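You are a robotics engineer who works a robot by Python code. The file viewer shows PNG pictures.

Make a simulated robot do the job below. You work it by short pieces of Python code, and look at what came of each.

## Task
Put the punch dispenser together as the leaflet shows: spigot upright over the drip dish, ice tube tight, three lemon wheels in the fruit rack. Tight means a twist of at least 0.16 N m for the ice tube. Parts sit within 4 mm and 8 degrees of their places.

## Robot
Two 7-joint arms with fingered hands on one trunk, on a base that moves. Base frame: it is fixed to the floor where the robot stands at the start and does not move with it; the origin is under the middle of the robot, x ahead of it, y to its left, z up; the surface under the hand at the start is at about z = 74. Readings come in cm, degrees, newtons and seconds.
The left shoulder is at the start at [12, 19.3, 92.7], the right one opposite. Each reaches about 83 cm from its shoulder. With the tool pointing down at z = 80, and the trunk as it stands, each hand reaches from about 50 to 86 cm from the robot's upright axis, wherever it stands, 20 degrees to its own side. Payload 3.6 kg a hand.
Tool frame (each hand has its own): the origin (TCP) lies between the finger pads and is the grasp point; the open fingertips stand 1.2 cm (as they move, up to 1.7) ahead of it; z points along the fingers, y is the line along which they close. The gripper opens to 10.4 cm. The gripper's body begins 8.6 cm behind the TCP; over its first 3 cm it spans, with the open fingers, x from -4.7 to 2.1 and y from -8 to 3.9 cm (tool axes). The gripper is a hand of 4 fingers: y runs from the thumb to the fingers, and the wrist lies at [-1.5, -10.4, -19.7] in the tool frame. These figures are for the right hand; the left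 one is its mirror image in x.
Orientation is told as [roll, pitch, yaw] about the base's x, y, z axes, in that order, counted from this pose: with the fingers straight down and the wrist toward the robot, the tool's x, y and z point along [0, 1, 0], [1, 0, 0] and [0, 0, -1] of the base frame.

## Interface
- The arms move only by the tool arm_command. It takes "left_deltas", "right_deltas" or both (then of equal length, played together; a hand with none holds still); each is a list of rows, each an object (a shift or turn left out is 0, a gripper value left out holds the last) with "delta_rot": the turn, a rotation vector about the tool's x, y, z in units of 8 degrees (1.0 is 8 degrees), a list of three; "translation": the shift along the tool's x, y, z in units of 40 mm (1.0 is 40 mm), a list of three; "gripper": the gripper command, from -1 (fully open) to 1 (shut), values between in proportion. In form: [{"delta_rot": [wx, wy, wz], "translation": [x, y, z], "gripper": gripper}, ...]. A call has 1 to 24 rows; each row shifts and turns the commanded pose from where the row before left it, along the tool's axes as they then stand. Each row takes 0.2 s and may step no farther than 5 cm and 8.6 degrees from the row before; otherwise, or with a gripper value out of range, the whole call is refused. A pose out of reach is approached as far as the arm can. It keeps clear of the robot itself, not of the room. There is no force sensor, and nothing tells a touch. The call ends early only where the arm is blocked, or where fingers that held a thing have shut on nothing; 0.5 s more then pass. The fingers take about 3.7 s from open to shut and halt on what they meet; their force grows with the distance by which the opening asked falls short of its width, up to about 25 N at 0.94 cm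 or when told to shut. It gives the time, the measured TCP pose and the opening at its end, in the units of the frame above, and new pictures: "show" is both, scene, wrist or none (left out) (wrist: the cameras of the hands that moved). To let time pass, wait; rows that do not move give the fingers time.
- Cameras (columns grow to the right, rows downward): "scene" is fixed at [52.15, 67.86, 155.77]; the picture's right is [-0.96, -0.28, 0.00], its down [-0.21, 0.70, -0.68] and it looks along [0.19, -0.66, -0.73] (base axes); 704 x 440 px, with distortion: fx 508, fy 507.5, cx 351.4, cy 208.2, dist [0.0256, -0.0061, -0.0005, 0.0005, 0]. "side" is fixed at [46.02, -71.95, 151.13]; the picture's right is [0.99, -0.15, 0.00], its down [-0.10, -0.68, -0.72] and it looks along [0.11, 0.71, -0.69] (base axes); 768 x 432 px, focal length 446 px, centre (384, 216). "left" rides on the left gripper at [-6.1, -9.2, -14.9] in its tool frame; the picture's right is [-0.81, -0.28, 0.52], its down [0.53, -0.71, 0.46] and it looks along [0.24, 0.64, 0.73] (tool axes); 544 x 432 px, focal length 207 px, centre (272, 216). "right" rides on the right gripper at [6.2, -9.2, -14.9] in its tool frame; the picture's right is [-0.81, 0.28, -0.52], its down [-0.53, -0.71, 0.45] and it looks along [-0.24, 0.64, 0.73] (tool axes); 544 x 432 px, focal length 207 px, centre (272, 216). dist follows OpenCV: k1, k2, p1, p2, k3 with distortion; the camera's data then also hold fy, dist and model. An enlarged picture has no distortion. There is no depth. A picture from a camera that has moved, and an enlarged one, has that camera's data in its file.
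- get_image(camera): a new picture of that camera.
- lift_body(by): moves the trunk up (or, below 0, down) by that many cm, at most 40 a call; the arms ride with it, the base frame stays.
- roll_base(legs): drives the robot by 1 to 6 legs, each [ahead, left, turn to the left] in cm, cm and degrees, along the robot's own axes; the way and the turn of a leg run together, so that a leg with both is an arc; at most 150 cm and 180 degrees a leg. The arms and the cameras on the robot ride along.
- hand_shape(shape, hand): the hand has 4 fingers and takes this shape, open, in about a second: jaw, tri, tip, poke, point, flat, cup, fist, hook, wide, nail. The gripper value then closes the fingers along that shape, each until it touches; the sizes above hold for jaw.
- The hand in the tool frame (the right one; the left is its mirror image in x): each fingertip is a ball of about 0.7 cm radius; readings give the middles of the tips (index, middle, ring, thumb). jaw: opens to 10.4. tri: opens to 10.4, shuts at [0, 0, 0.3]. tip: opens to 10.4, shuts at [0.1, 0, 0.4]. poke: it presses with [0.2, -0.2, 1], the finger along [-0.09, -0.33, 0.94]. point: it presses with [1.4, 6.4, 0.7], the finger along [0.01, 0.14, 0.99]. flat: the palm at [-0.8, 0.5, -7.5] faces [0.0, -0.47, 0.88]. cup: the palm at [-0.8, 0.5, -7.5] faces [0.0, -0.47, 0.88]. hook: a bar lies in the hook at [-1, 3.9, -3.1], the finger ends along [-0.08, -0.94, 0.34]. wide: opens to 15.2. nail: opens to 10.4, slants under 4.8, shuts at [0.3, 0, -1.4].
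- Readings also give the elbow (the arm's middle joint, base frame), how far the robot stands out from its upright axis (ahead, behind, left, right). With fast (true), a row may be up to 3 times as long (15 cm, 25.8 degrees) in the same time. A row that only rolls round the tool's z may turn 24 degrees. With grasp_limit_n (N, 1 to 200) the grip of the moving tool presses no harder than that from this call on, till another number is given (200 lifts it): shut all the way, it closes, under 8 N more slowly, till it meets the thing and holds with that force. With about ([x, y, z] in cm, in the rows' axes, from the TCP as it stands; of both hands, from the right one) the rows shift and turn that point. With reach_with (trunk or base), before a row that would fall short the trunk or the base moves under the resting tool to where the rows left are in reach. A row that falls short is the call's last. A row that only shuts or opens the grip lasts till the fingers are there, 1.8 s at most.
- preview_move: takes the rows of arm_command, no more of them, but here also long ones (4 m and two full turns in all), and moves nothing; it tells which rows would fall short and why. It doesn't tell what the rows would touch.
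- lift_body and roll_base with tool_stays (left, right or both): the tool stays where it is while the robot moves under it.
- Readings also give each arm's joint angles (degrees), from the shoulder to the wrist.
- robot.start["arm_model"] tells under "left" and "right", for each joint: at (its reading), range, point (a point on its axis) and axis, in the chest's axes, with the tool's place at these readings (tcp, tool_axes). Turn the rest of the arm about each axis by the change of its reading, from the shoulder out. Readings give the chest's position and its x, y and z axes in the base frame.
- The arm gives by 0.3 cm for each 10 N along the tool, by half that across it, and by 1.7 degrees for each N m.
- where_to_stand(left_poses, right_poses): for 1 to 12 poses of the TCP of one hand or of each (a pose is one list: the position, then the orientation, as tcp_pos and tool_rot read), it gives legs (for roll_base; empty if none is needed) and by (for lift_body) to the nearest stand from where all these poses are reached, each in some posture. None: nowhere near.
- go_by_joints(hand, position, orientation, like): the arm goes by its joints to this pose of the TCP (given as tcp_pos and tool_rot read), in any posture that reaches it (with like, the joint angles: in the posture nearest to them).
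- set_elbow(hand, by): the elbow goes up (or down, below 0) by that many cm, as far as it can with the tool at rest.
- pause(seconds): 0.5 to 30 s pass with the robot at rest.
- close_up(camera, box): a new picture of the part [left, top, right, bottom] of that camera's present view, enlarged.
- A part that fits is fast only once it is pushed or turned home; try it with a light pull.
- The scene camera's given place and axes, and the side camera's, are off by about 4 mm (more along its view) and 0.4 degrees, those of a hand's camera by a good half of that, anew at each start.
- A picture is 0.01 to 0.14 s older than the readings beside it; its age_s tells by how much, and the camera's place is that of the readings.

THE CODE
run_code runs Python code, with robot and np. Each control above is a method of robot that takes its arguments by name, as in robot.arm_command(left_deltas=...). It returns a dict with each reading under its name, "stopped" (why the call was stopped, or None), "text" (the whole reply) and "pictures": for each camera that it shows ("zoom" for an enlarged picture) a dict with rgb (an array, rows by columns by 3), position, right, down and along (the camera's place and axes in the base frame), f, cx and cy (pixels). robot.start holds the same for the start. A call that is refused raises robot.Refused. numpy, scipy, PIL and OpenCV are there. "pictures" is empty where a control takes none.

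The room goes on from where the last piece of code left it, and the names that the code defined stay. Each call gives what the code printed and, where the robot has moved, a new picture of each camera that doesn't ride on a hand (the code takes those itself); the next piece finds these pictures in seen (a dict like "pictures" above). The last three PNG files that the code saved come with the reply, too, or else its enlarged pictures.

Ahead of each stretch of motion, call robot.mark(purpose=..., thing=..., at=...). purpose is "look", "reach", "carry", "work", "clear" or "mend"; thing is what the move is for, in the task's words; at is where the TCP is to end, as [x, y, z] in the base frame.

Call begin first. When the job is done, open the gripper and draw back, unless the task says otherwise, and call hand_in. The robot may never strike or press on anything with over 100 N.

Request:
begin()

```text
The code runs in /workdir/runs/start0.
time: 0.0
left_tcp_pos: [47.35, 19.84, 107.65]
left_tool_rot: [0.1, 0.0, 0.1]
left_finger_gap: 10.37
left_shape: jaw
left_fingertips: [[-0.56, 5.86, 0.26], [1.11, 5.92, 0.35], [2.77, 5.92, -0.01], [-0.06, -5.89, 0.09]]
left_joint angles: [166.3, 47.8, -62.9, 101.2, 93.5, -115.2, 53.9]
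left_elbow: [30.0, 40.81, 106.86]
right_tcp_pos: [56.55, -17.57, 109.6]
right_tool_rot: [0.1, -0.2, -0.1]
right_finger_gap: 10.36
right_shape: jaw
right_fingertips: [[0.54, 5.83, 0.3], [-1.1, 5.89, 0.46], [-2.77, 5.88, -0.03], [0.02, -5.86, 0.22]]
right_joint angles: [159.8, 33.0, -57.7, 79.4, -103.6, 115.0, -138.9]
right_elbow: [35.44, -33.94, 107.16]
trunk travel left (down, up): [-16.0, 37.6]
robot x, y, heading: [-0.36, -0.01, 0.3]
stands out: [64.0, 29.9, 48.2, 42.1]
chest position: [10.57, -0.04, 93.99]
chest axes: [[0.7459, 0.0, -0.6661], [0.0, 1.0, 0.0], [0.6661, 0.0, 0.7459]]
at 0 s; pictures: scene, side
```

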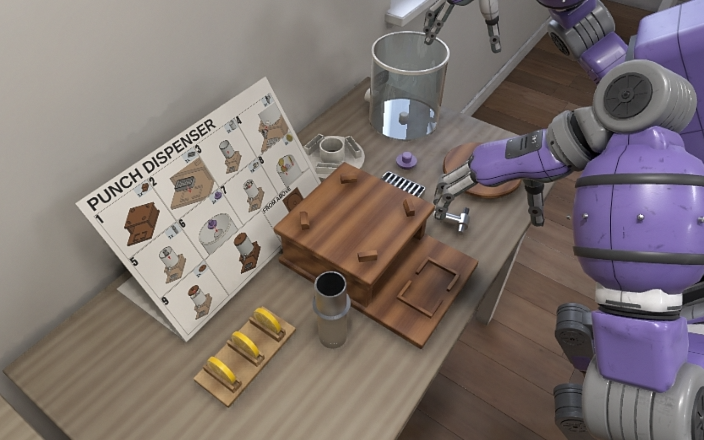

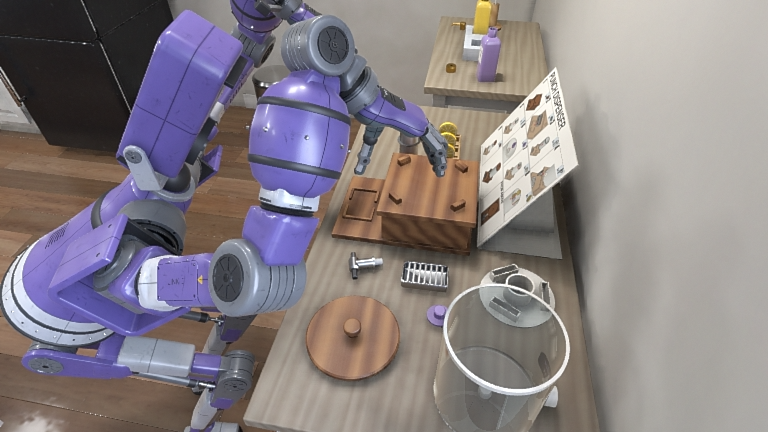

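```python
from PIL import Image
import cv2
def save(p,name,s=1):
    im=Image.fromarray(p['rgb'] if isinstance(p,dict) else p)
    if s!=1: im=im.resize((int(im.width*s),int(im.height*s)),Image.LANCZOS)
    im.save(name)
def cu(cam,box,name,s=1):
    r=robot.close_up(camera=cam,box=box)
    p=r['pictures']['zoom']; save(p,name,s); return p
p=cu('scene',[70,70,330,345],'a.png')
print(p['rgb'].shape,{k:v for k,v in p.items() if k!='rgb'})
p=cu('scene',[90,150,210,260],'b.png')
p=cu('scene',[190,80,310,190],'c.png')
print(robot.start.keys()); print(robot.start['arm_model']); print(robot.start['pictures'].keys())
```

```text
(442, 704, 3) {'position': array([ 52.15,  67.86, 155.77]), 'right': array([-0.9596, -0.2812,  0.    ]), 'down': array([-0.2054,  0.7008, -0.6832]), 'along': array([ 0.1921, -0.6556, -0.7303]), 'f': 816.3, 'cx': 593.7, 'cy': 221.7, 'age_s': 0.039}
dict_keys(['stopped', 'text', 'time', 'left_tcp_pos', 'left_tool_rot', 'left_finger_gap', 'left_shape', 'left_fingertips', 'left_joint angles', 'left_elbow', 'right_tcp_pos', 'right_tool_rot', 'right_finger_gap', 'right_shape', 'right_fingertips', 'right_joint angles', 'right_elbow', 'trunk travel left (down, up)', 'robot x, y, heading', 'stands out', 'chest position', 'chest axes', 'pictures', 'arm_model'])
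{'left': {'at': [166.33, 47.85, -62.87, 101.24, 93.53, -115.17, 53.86], 'range': [[-66.0, 170.0], [-23.0, 147.0], [-147.0, 147.0], [2.0, 144.0], [-164.0, 164.0], [-115.0, 115.0], [-172.0, 172.0]], 'point': [[2.0, 12.46, 0.0], [2.0, 19.26, 0.0], [3.48, 26.2, 6.1], [6.11, 40.65, 22.53], [3.52, 35.7, 30.42], [-2.6, 21.39, 42.31], [2.79, 21.39, 41.24]], 'axis': [[0.0, -1.0, 0.0], [-0.9717, 0.0, 0.2363], [-0.1586, -0.7413, -0.6521], [0.9447, -0.306, 0.1182], [0.3126, 0.7304, -0.6073], [-0.1575, -0.5906, -0.7914], [-0.9807, -0.0001, 0.1953]], 'slides': [False, False, False, False, False, False, False], 'tcp': [18.32, 19.89, 34.55], 'tool_axes': [[-0.0003, 1.0, -0.001], [0.7462, 0.0009, 0.6657], [0.6657, -0.0005, -0.7462]]}, 'right': {'at': [159.78, 33.04, -57.7, 79.36, -103.64, 115.03, -138.91], 'range': [[-66.0, 170.0], [-23.0, 147.0], [-147.0, 147.0], [2.0, 144.0], [-164.0, 164.0], [-115.0, 115.0], [-172.0, 172.0]], 'point': [[2.0, -12.46, 0.0], [2.0, -19.26, 0.0], [4.71, -24.36, 7.36], [10.04, -34.21, 26.34], [8.45, -30.66, 35.19], [2.92, -19.0, 49.92], [8.31, -19.0, 48.85]], 'axis': [[0.0, -1.0, 0.0], [0.9383, 0.0, -0.3457], [0.2898, -0.5452, 0.7866], [-0.8938, -0.448, 0.0188], [-0.2827, 0.5957, 0.7518], [-0.1274, 0.7535, -0.6449], [0.981, 0.0, -0.1938]], 'slides': [False, False, False, False, False, False, False], 'tcp': [23.85, -17.5, 42.18], 'tool_axes': [[0.0, 1.0, -0.0003], [0.7452, 0.0002, 0.6668], [0.6668, -0.0002, -0.7452]]}}
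dict_keys(['scene', 'right', 'left', 'side'])
at 0 s; pictures: a.png, b.png, c.png
```

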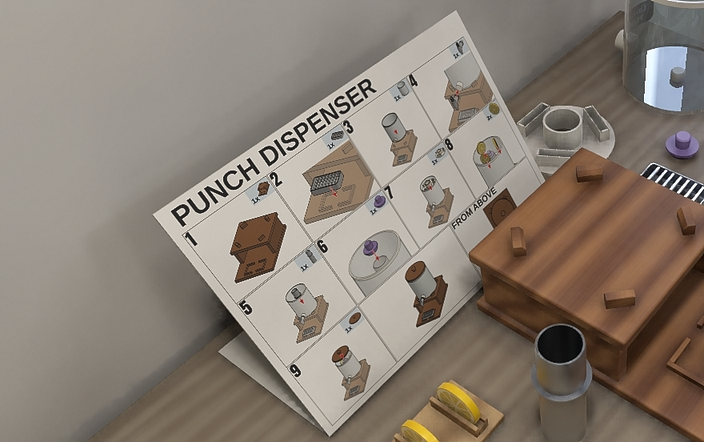

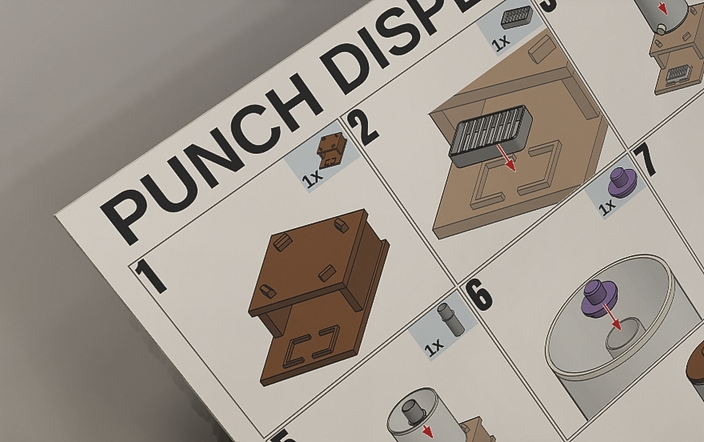

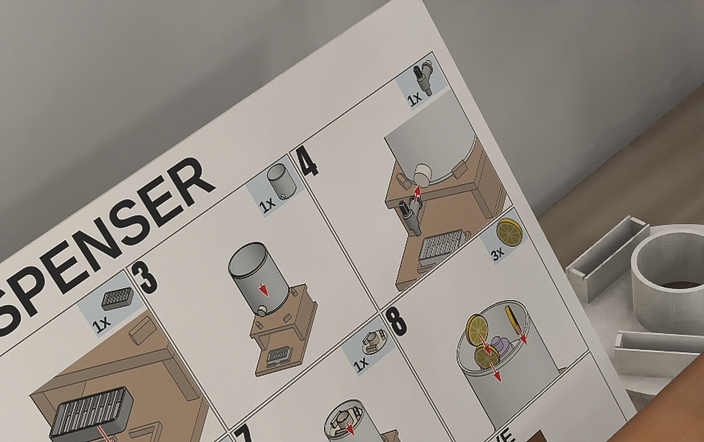

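```python
def ray(p,u,v):
    if 'dist' in p and p.get('dist') is not None:
        K=np.array([[p['f'],0,p['cx']],[0,p.get('fy',p['f']),p['cy']],[0,0,1]])
        x,y=cv2.undistortPoints(np.array([[[u,v]]],float),K,np.array(p['dist'],float))[0,0]
    else:
        x=(u-p['cx'])/p['f']; y=(v-p['cy'])/p['f']
    d=np.array(p['along'])+x*np.array(p['right'])+y*np.array(p['down'])
    return np.array(p['position'],float), d/np.linalg.norm(d)
def hit(p,u,v,z):
    o,d=ray(p,u,v); return o+d*(z-o[2])/d[2]
def proj(p,P):
    P=np.atleast_2d(np.array(P,float))-np.array(p['position'])
    c=np.stack([P@np.array(p['right']),P@np.array(p['down']),P@np.array(p['along'])],1)
    if 'dist' in p and p.get('dist') is not None:
        K=np.array([[p['f'],0,p['cx']],[0,p.get('fy',p['f']),p['cy']],[0,0,1]])
        return cv2.projectPoints(c,np.zeros(3),np.zeros(3),K,np.array(p['dist'],float))[0][:,0]
    return np.stack([p['cx']+p['f']*c[:,0]/c[:,2],p['cy']+p['f']*c[:,1]/c[:,2]],1)
def tri(*obs):
    A=np.zeros((3,3));b=np.zeros(3);R=[]
    for p,u,v in obs:
        o,d=ray(p,u,v);M=np.eye(3)-np.outer(d,d);A+=M;b+=M@o;R.append((o,M))
    X=np.linalg.solve(A,b)
    return X,[round(float(np.linalg.norm(M@(X-o))),2) for o,M in R]
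np.set_printoptions(precision=2,suppress=True,linewidth=150)
S0=robot.start['pictures']
print({k:v for k,v in S0['scene'].items() if k!='rgb'})
TL,e=tri((S0['scene'],76,203),(S0['side'],556,68));print(TL,e)
TR,e=tri((S0['scene'],265,77),(S0['side'],578,164));print(TR,e)
BL=hit(S0['scene'],186,341,74.2);BR=hit(S0['side'],478,247,74.2);print(BL,BR)
def rect(p,a0,a1,b0,b1,W=700):
    ex=TR-TL;ey=BL-TL
    H=int(W*np.linalg.norm(ey)*(b1-b0)/(np.linalg.norm(ex)*(a1-a0)))
    a,b=np.meshgrid(np.linspace(a0,a1,W),np.linspace(b0,b1,H))
    P=TL+a.reshape(-1,1)*ex+b.reshape(-1,1)*ey
    uv=proj(p,P).reshape(H,W,2).astype(np.float32)
    return cv2.remap(p['rgb'],uv[...,0],uv[...,1],cv2.INTER_CUBIC)
def leaf(cam,a0,a1,b0,b1,W=700):
    ex=TR-TL;ey=BL-TL
    uv=proj(S0[cam],[TL+a*ex+b*ey for a in(a0,a1) for b in(b0,b1)])
    box=[*np.floor(uv.min(0)),*np.ceil(uv.max(0))]
    p=robot.close_up(camera=cam,box=[int(x) for x in box])['pictures']['zoom']
    return rect(p,a0,a1,b0,b1,W)
rows=[(0.1,0.44),(0.39,0.72),(0.66,1.0)]
for i,(b0,b1) in enumerate(rows):
    ims=[leaf('scene',a0,a0+0.28,b0,b1,600) for a0 in (0,0.24,0.48,0.72)]
    save(np.vstack([np.hstack(ims[:2]),np.hstack(ims[2:])]),f'r{i}.png')
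```

```text
{'position': array([ 52.15,  67.86, 155.77]), 'right': array([-0.96, -0.28,  0.  ]), 'down': array([-0.21,  0.7 , -0.68]), 'along': array([ 0.19, -0.66, -0.73]), 'f': 508.0, 'cx': 351.4, 'cy': 208.2, 'fy': 507.5, 'dist': array([ 0.03, -0.01, -0.  ,  0.  ,  0.  ]), 'model': 'radial', 'age_s': 0.039}
[106.08  28.83 100.07] [0.59, 0.59]
[ 92.5  -10.66 100.35] [0.36, 0.36]
[92.55 33.6  74.2 ] [78.07 -5.99 74.2 ]
at 0 s; pictures: r0.png, r1.png, r2.png
```

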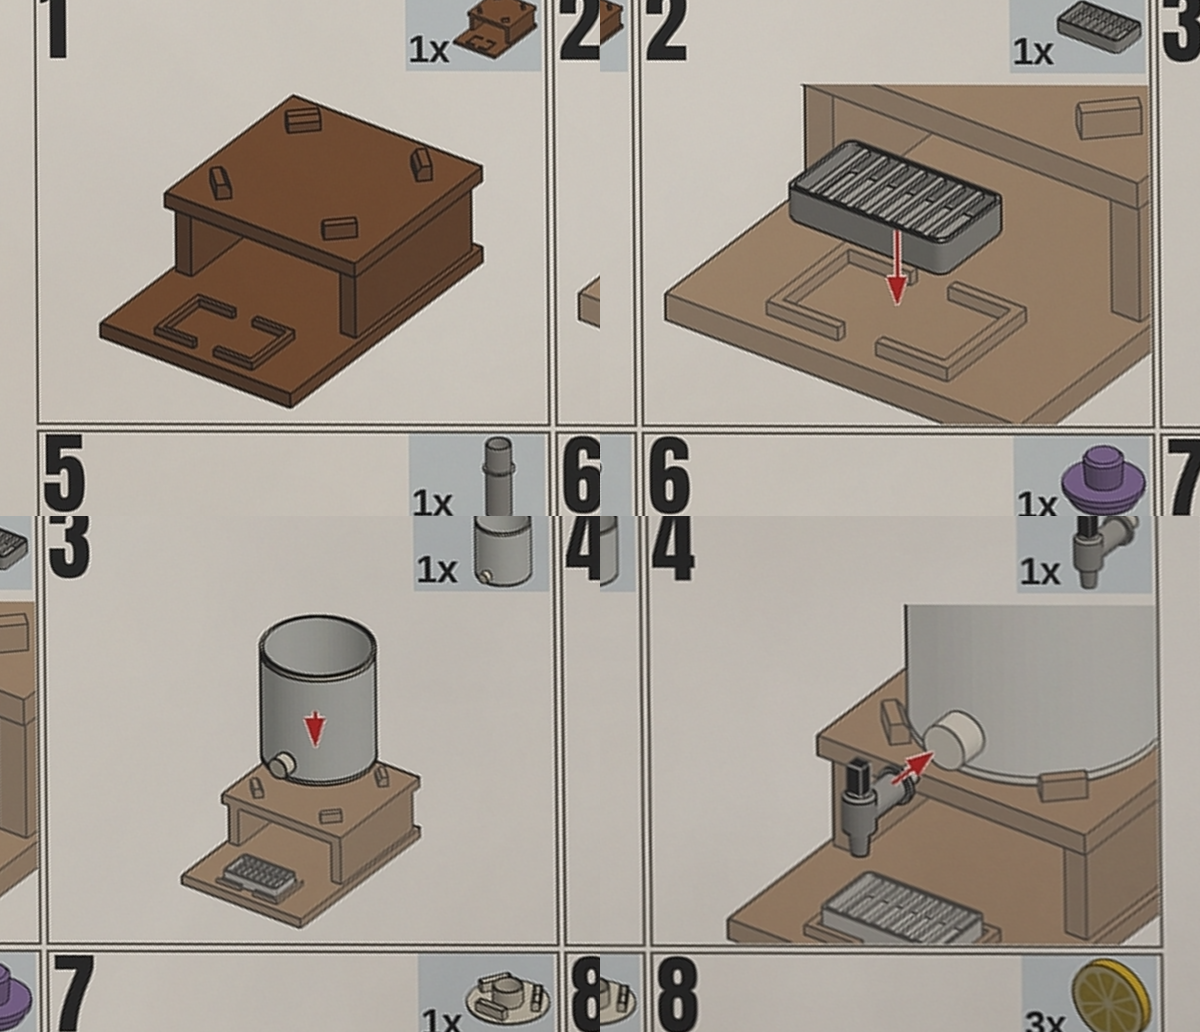

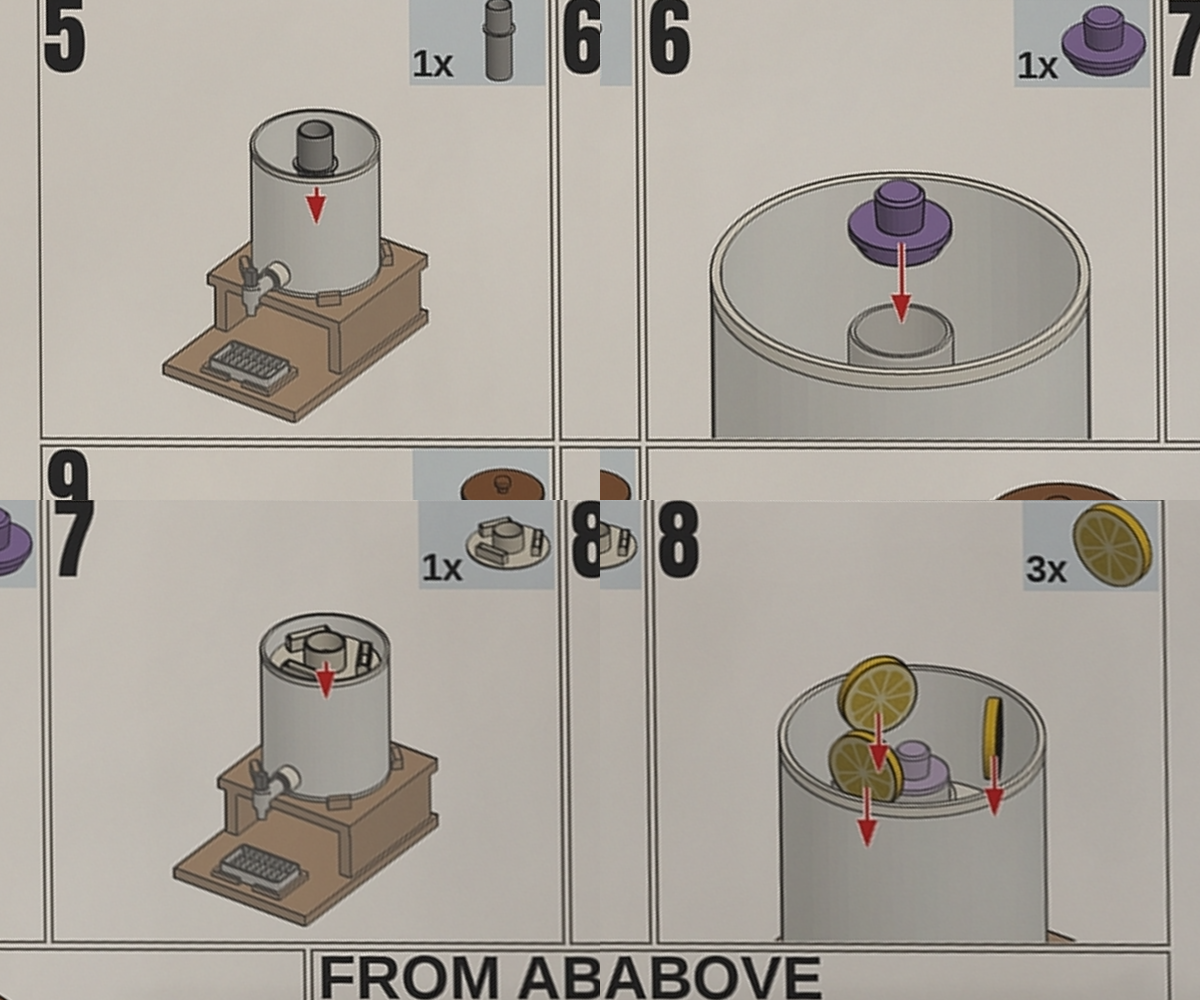

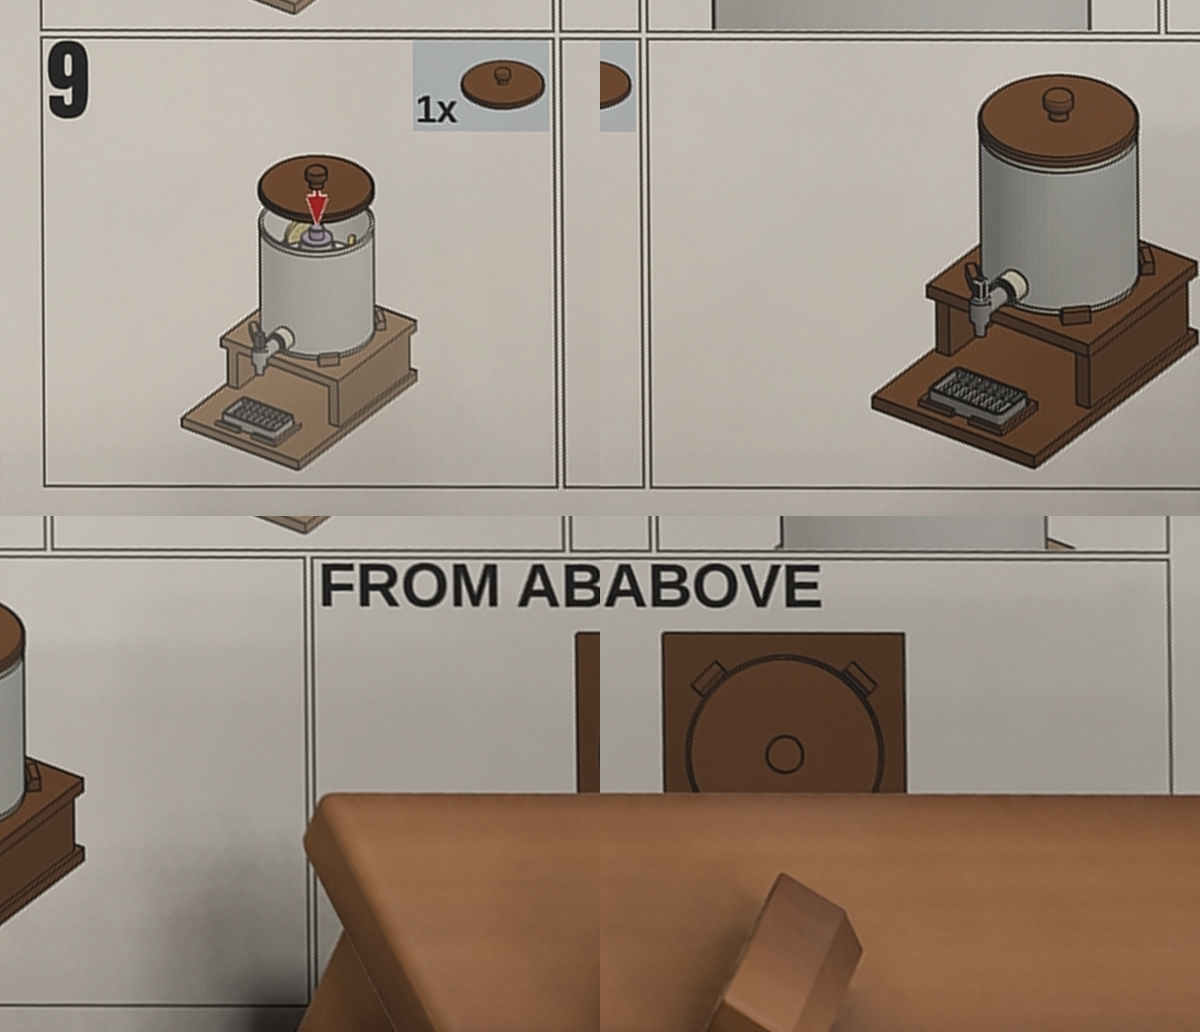

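```python
a=cu('scene',[350,20,480,150],'a.png',1.5)
b=cu('side',[420,255,590,432],'b.png',1.5)
c=cu('side',[335,240,465,335],'c.png',1.5)
```

```text
at 0 s; pictures: a.png, b.png, c.png
```

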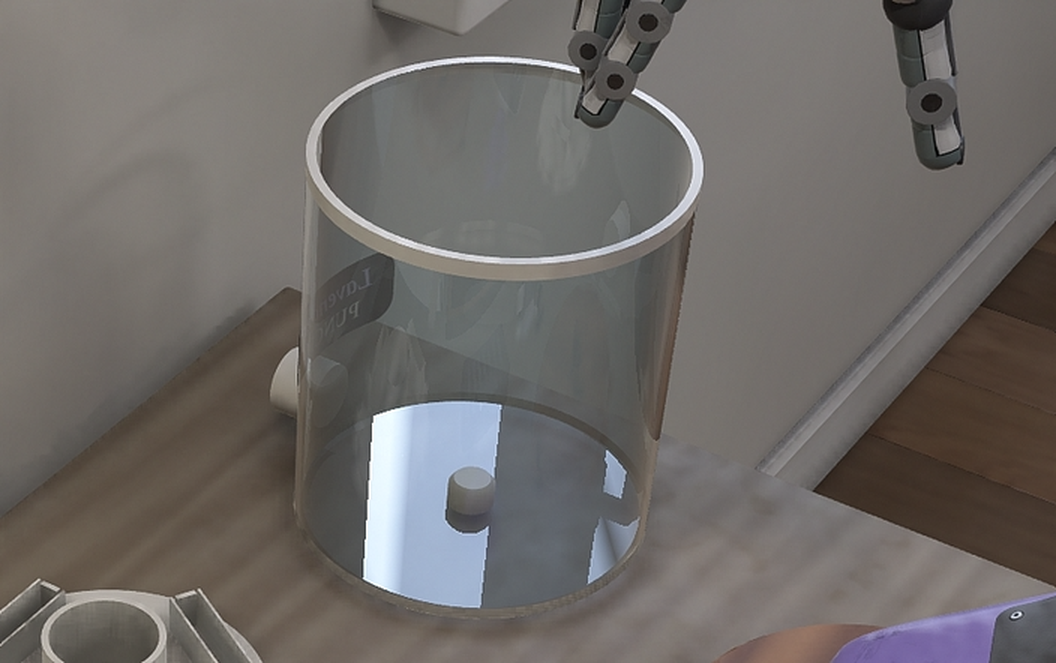

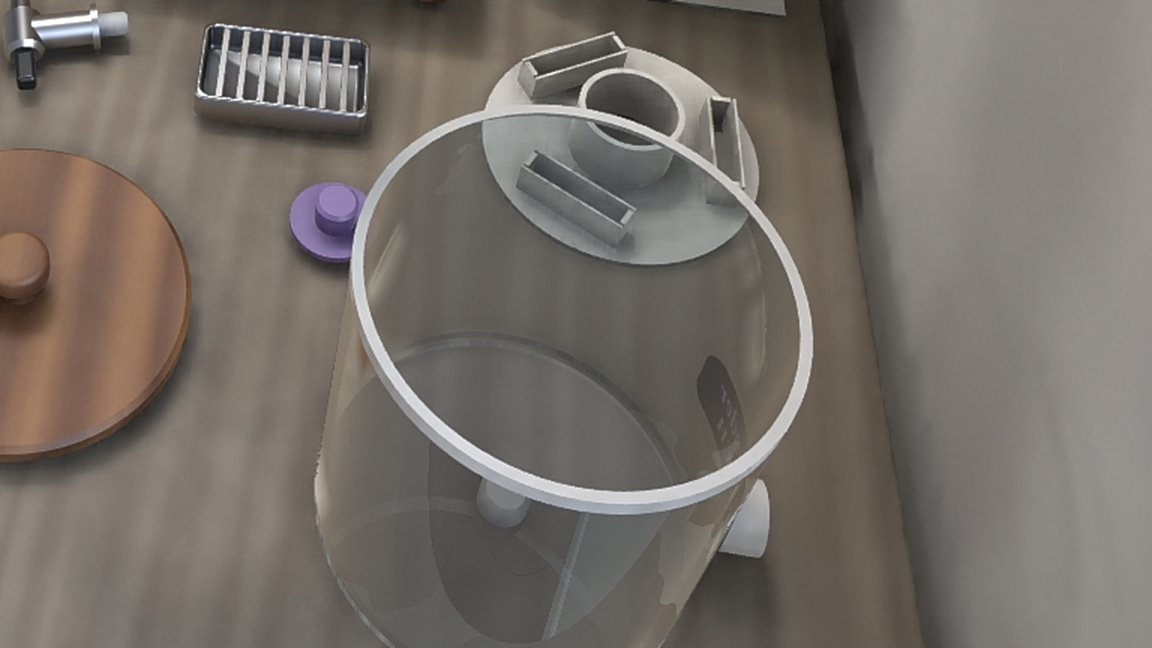

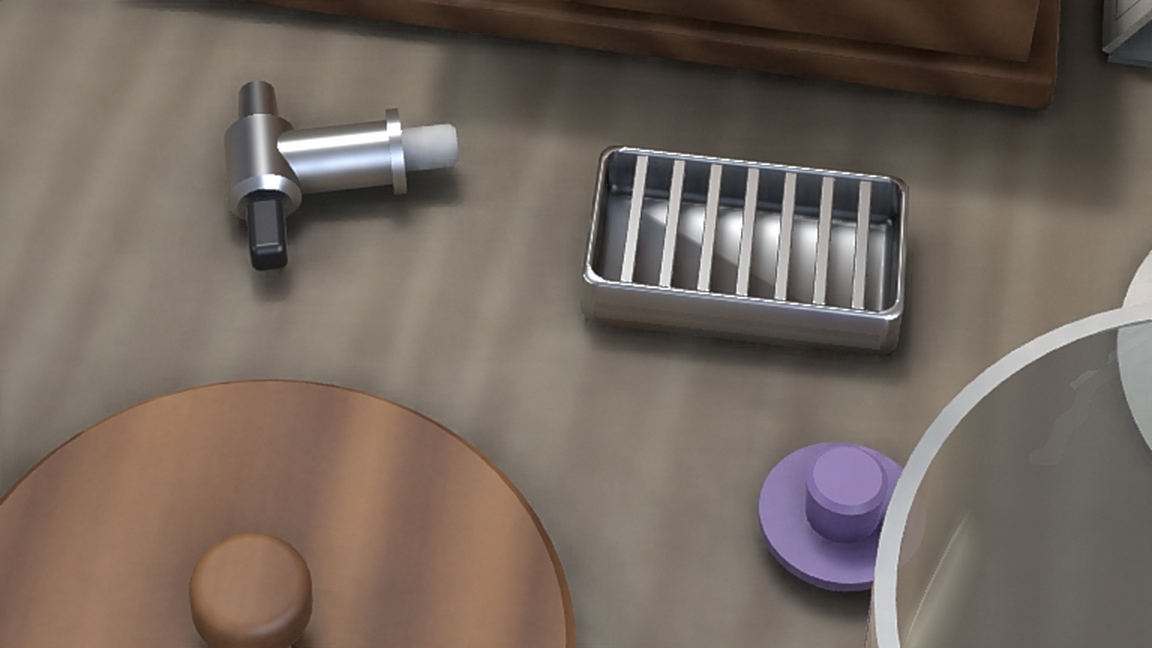

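```python
save(S0['left'],'a.png',2);save(S0['right'],'b.png',2)
save(leaf('side',0.6,1.0,0.62,1.0,900),'c.png')
```

```text
at 0 s; pictures: a.png, b.png, c.png
```

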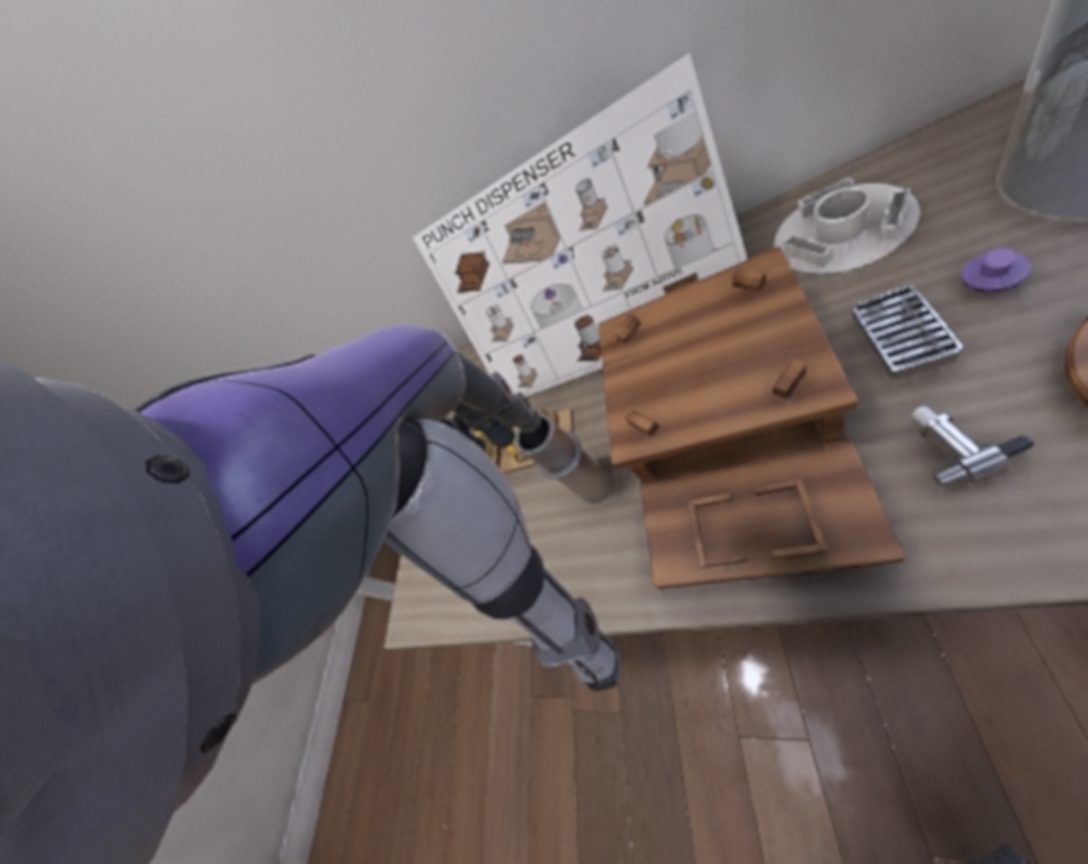

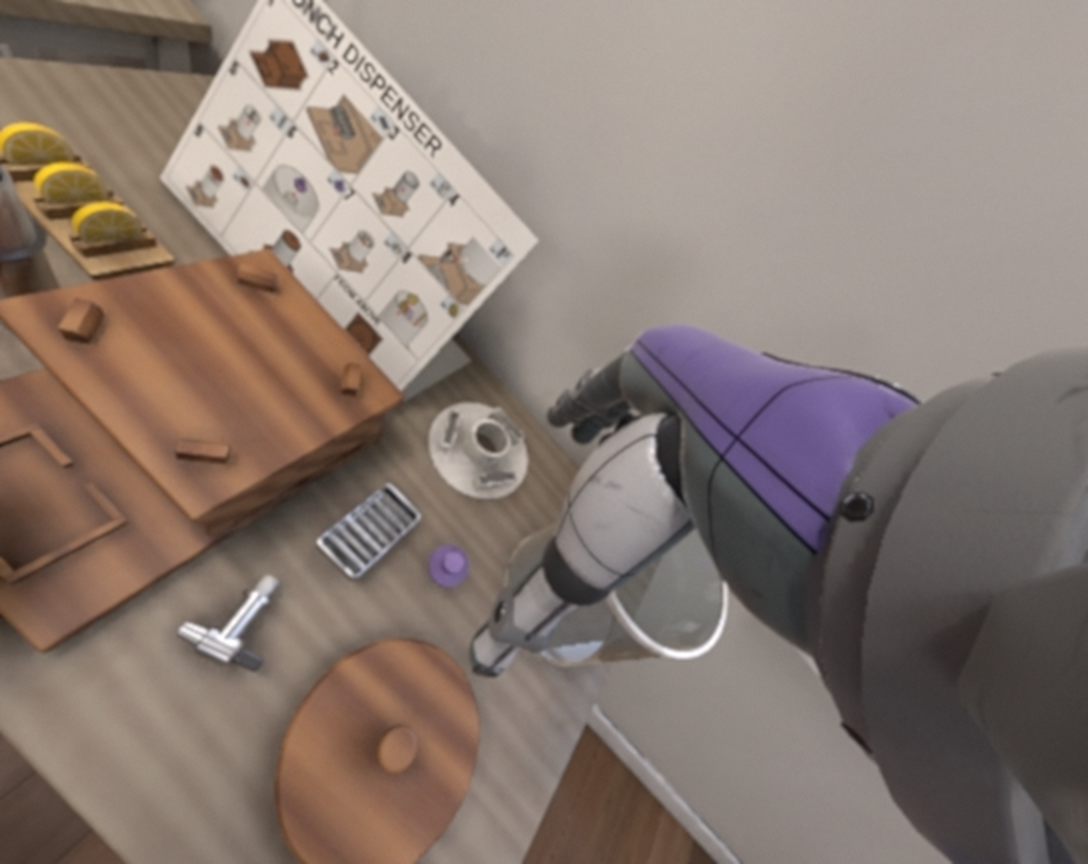

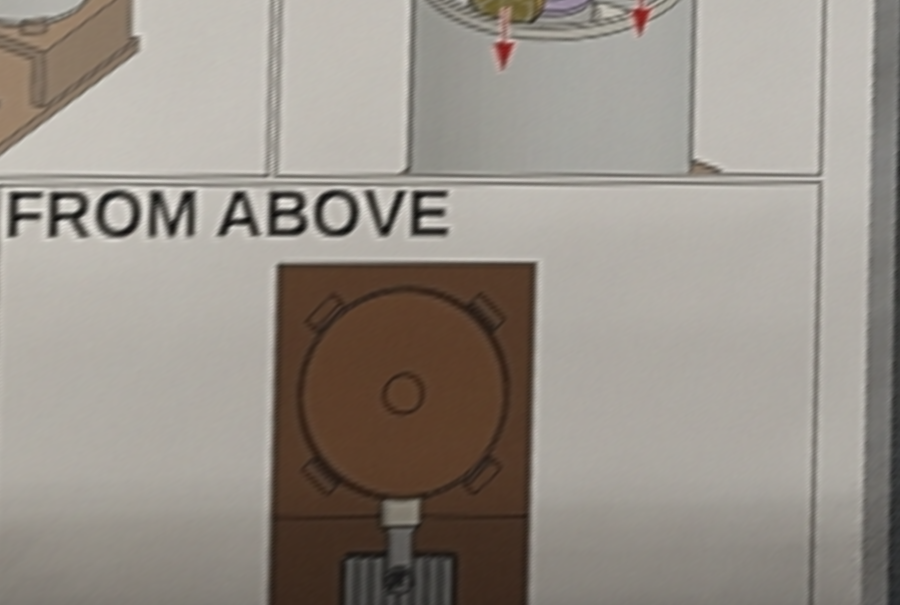

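```python
Z={}
Z['sc_st']=cu('scene',[265,155,485,355],'a.png',2)
Z['si_st']=cu('side',[325,140,495,260],'b.png',2)
Z['l_st']=cu('left',[290,115,460,300],'c.png',2)
for k in Z: print(k,Z[k]['rgb'].shape)
```

```text
sc_st (442, 704, 3)
si_st (432, 768, 3)
l_st (432, 544, 3)
at 0 s; pictures: a.png, b.png, c.png
```

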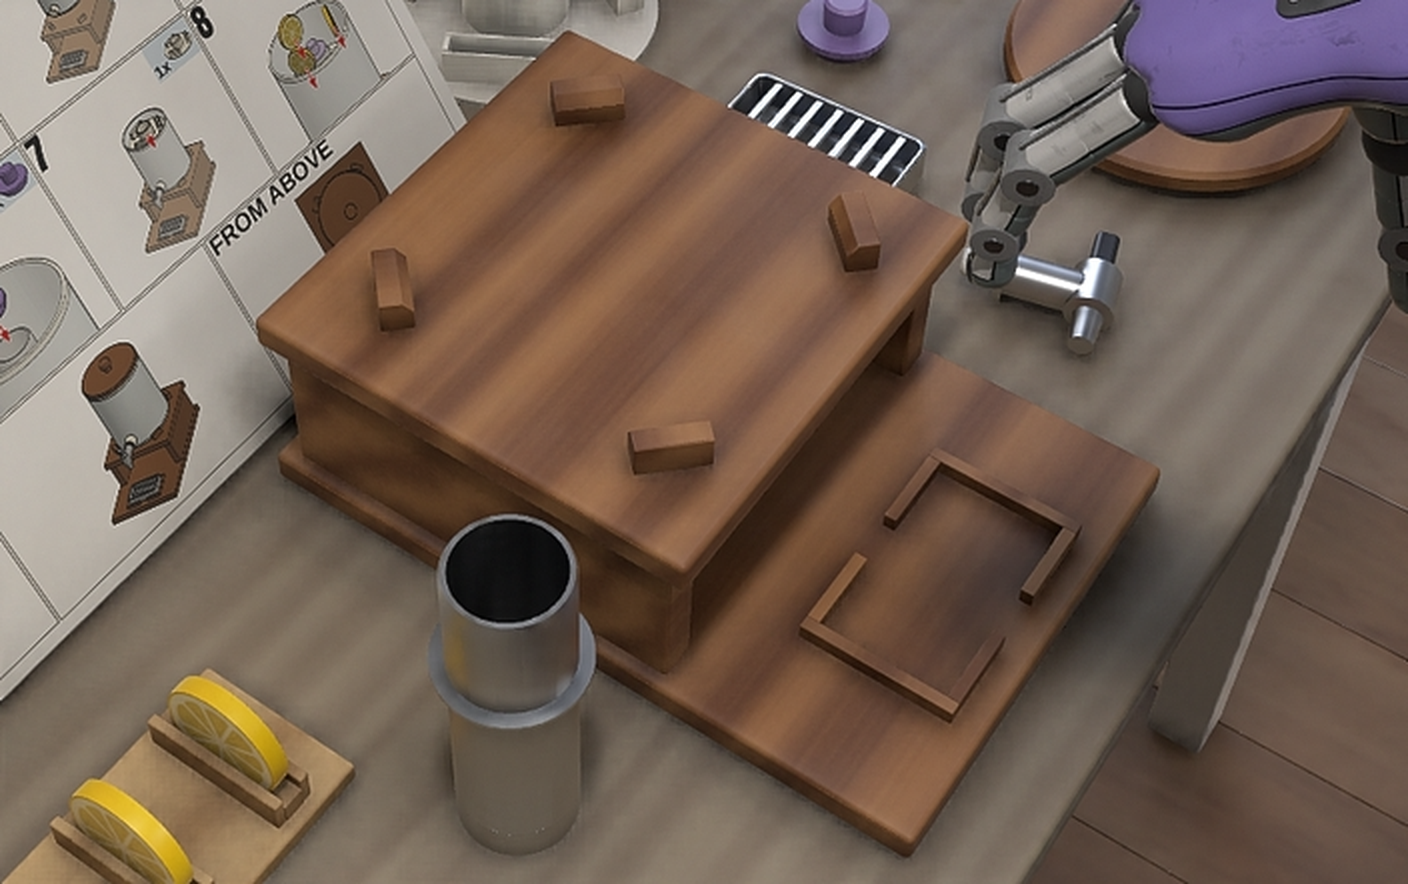

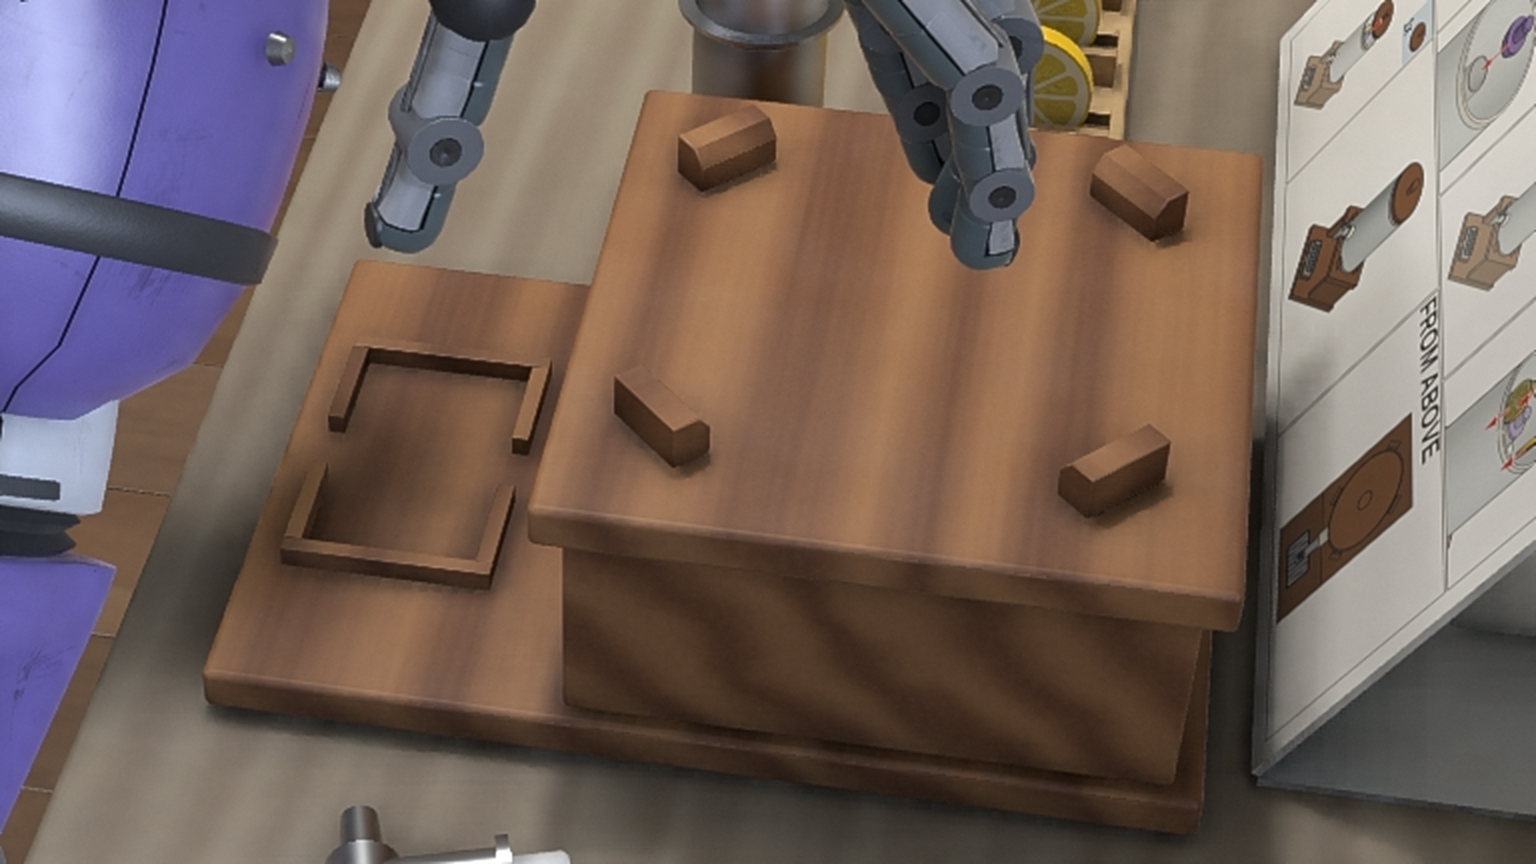

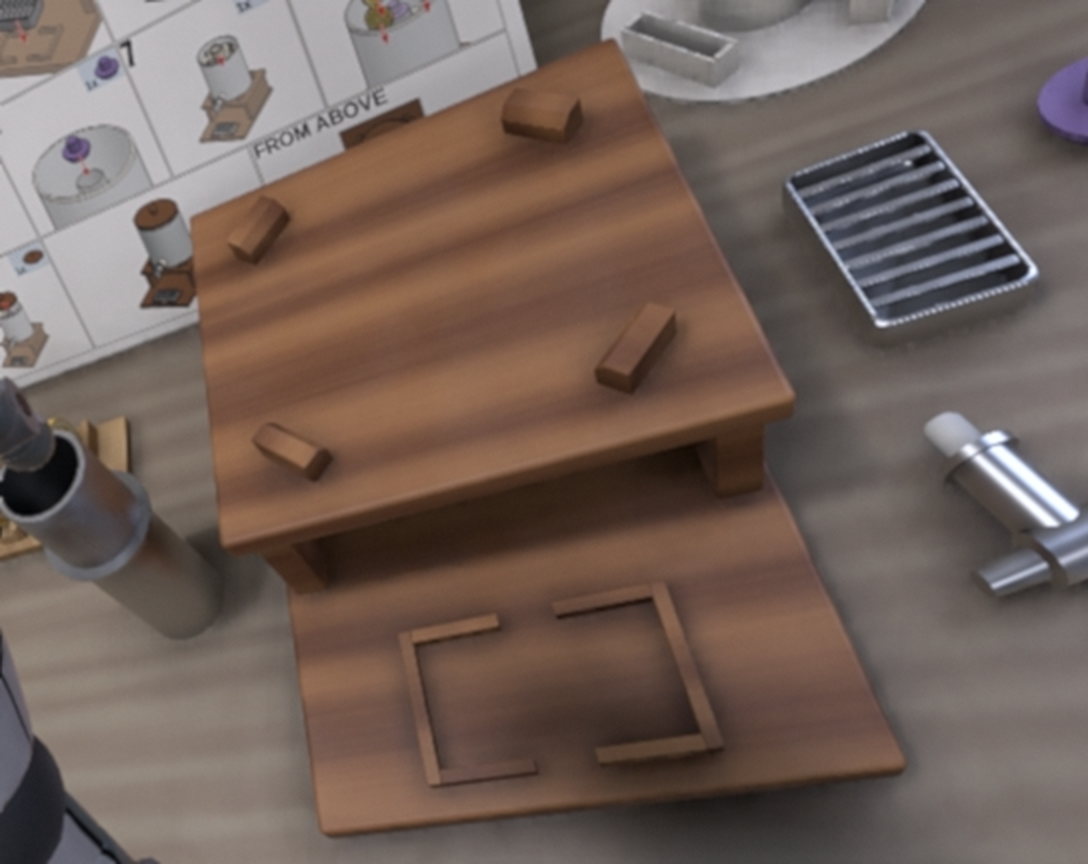

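```python
Z['sc_tube']=cu('scene',[290,262,375,355],'a.png',2)
Z['sc_lem']=cu('scene',[185,298,305,412],'b.png',2)
Z['r_st']=cu('right',[0,115,220,335],'c.png',2)
```

```text
at 0 s; pictures: a.png, b.png, c.png
```

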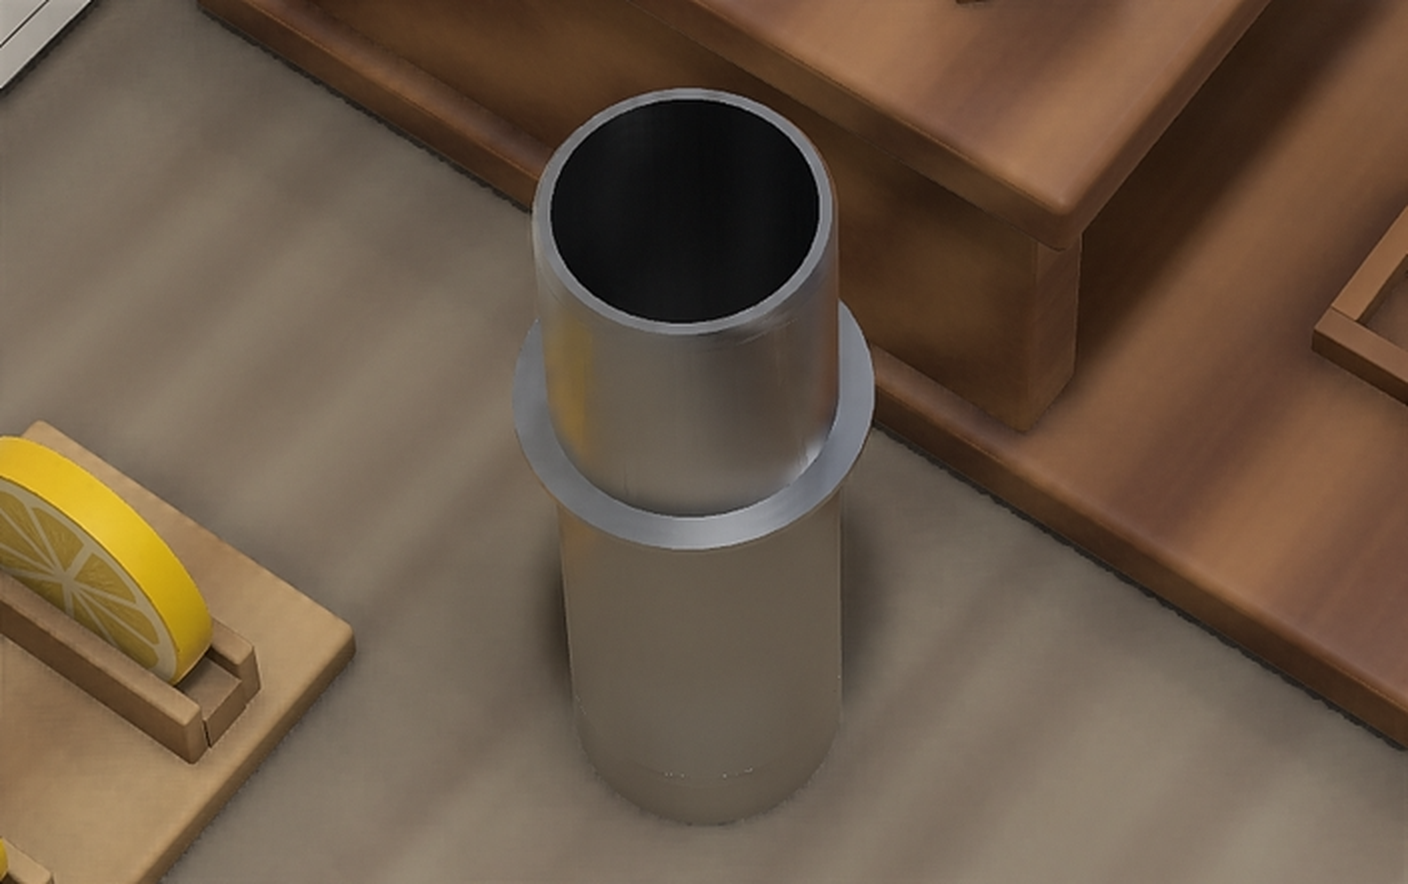

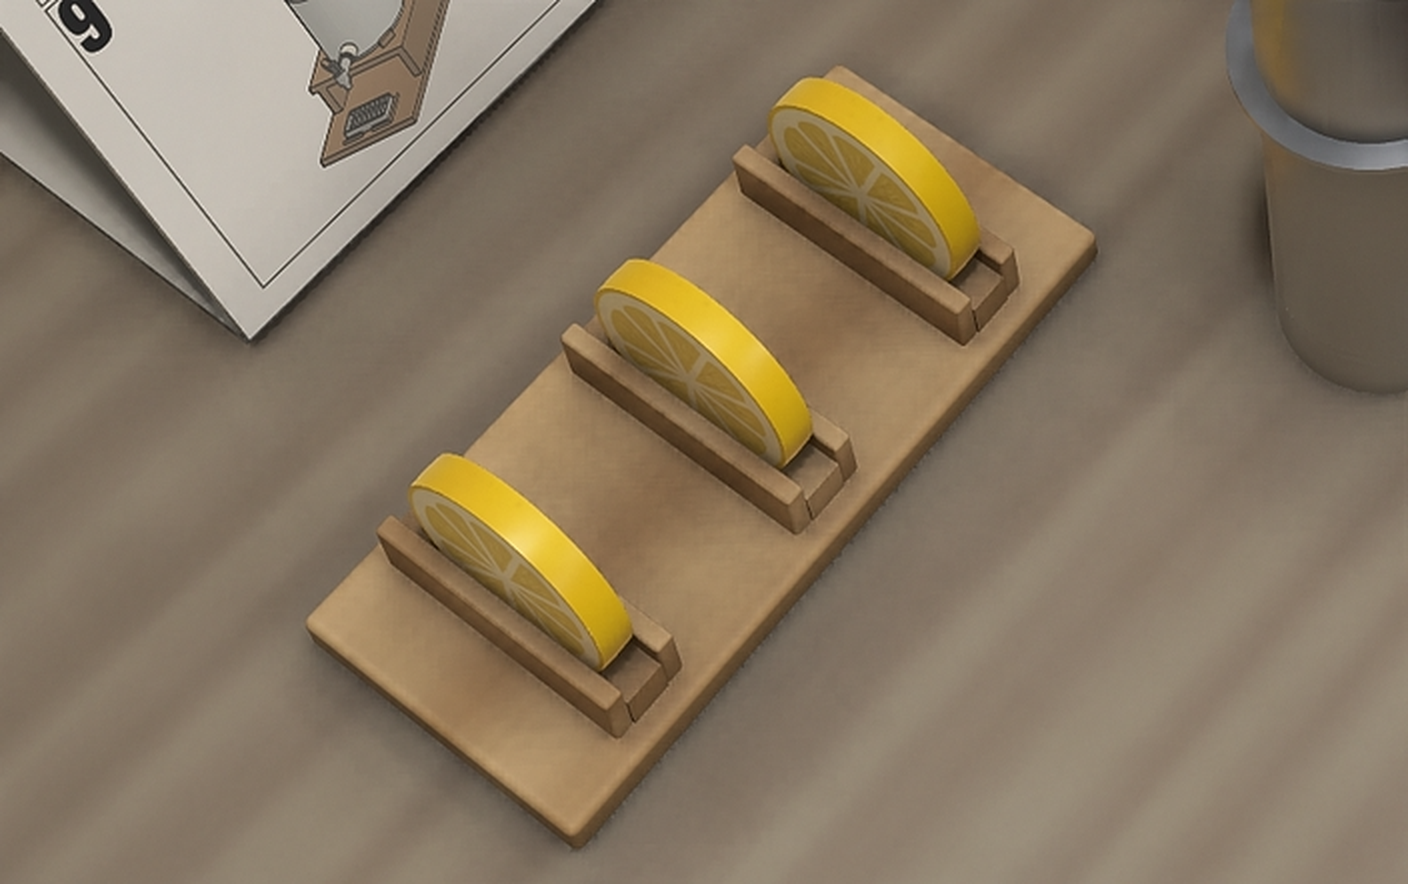

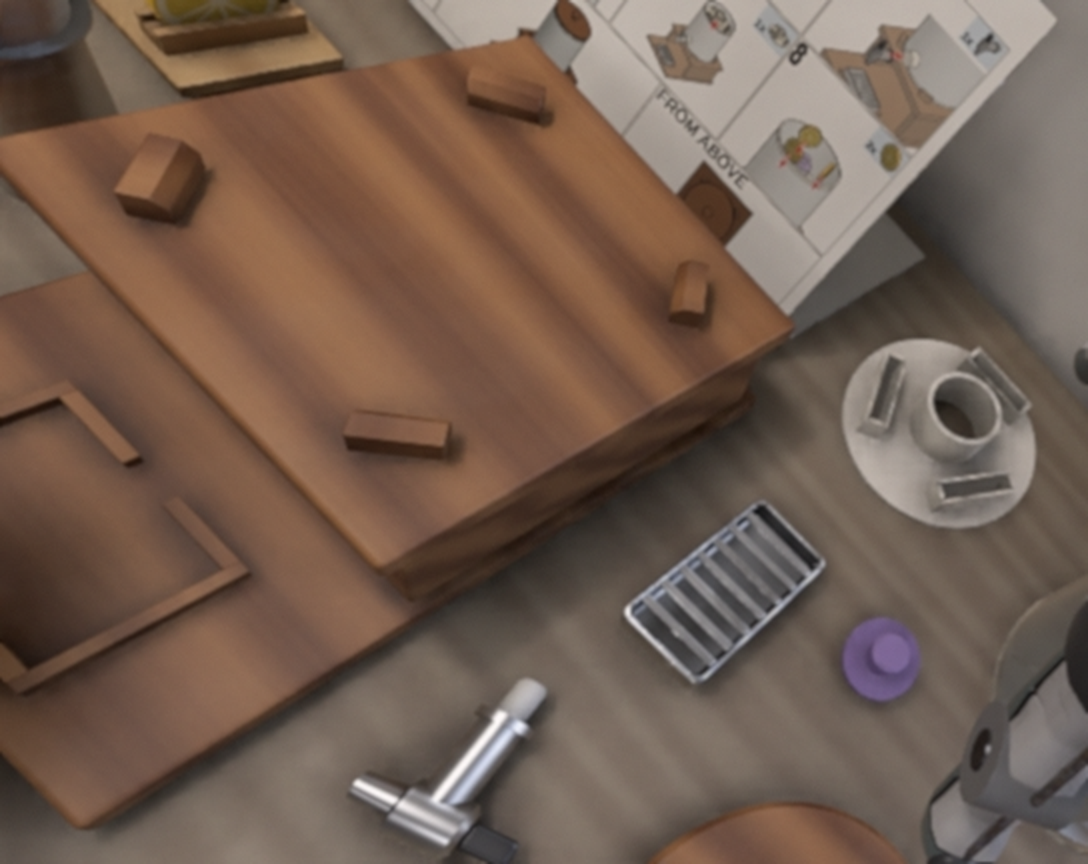

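```python
from scipy.spatial.transform import Rotation as Rot
from scipy.optimize import least_squares
for k,c in dict(sc_st='scene',si_st='side',l_st='left',r_st='right',sc_tube='scene',sc_lem='scene').items(): Z[k]['cam']=c
for c in S0: S0[c]['cam']=c
def cu(cam,box,name=None,s=2):
    r=robot.close_up(camera=cam,box=[int(round(x)) for x in box])
    p=r['pictures']['zoom']; p['cam']=cam
    if name: save(p,name,s)
    return p
OBS=[]
def ob(p,s,**kw):
    for n,(u,v) in kw.items(): OBS.append((p,n,u/s,v/s))
ob(Z['sc_st'],2,fBR=(937,449),fFR=(1081,528),fFL=(953,711),fBL=(801,623),eBR=(883,514),eBL=(854,553))
ob(Z['si_st'],2,fBR=(491,573),fFR=(281,547),fFL=(354,345),fBL=(551,361),eBL=(529,441),eBR=(515,485))
ob(Z['l_st'],2,fBR=(665,582),fFR=(722,745),fFL=(430,785),fBL=(399,633),eBL=(497,614),eBR=(553,603))
ob(Z['r_st'],2,fBR=(247,570),fFR=(18,692),fBL=(67,381),eBL=(141,457),eBR=(179,497))
for n in ['fBR','fFR','fFL','fBL','eBL','eBR']:
    print(n,*tri(*[(p,u,v) for p,m,u,v in OBS if m==n]))
def leafpic(cam,a0,a1,b0,b1,view=None):
    ex=TR-TL;ey=BL-TL
    v=view or S0[cam]
    uv=proj(v,[TL+a*ex+b*ey for a in(a0,a1) for b in(b0,b1)])
    H,W=v['rgb'].shape[:2]
    box=[*np.clip(np.floor(uv.min(0)),0,[W,H]),*np.clip(np.ceil(uv.max(0)),0,[W,H])]
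    return cu(cam,box)
LP={c:leafpic(c,0,1,0,1) for c in S0}
ims=[rect(LP[c],-0.02,1.02,-0.02,1.02,700) for c in ['scene','side','left','right']]
save(np.vstack([np.hstack(ims[:2]),np.hstack(ims[2:])]),'a.png')
```

```text
fBR [54.79  5.09 76.13] [0.37, 0.31, 0.34, 0.21]
fFR [48.01  7.47 76.04] [0.35, 0.37, 0.3, 0.2]
fFL [51.54 18.05 75.91] [0.57, 0.48, 0.55]
fBL [58.48 15.83 76.16] [0.48, 0.5, 0.47, 0.21]
eBL [57.08 11.6  76.05] [0.45, 0.41, 0.4, 0.17]
eBR [56.28  9.29 76.13] [0.46, 0.4, 0.41, 0.17]
at 0 s; pictures: a.png
```

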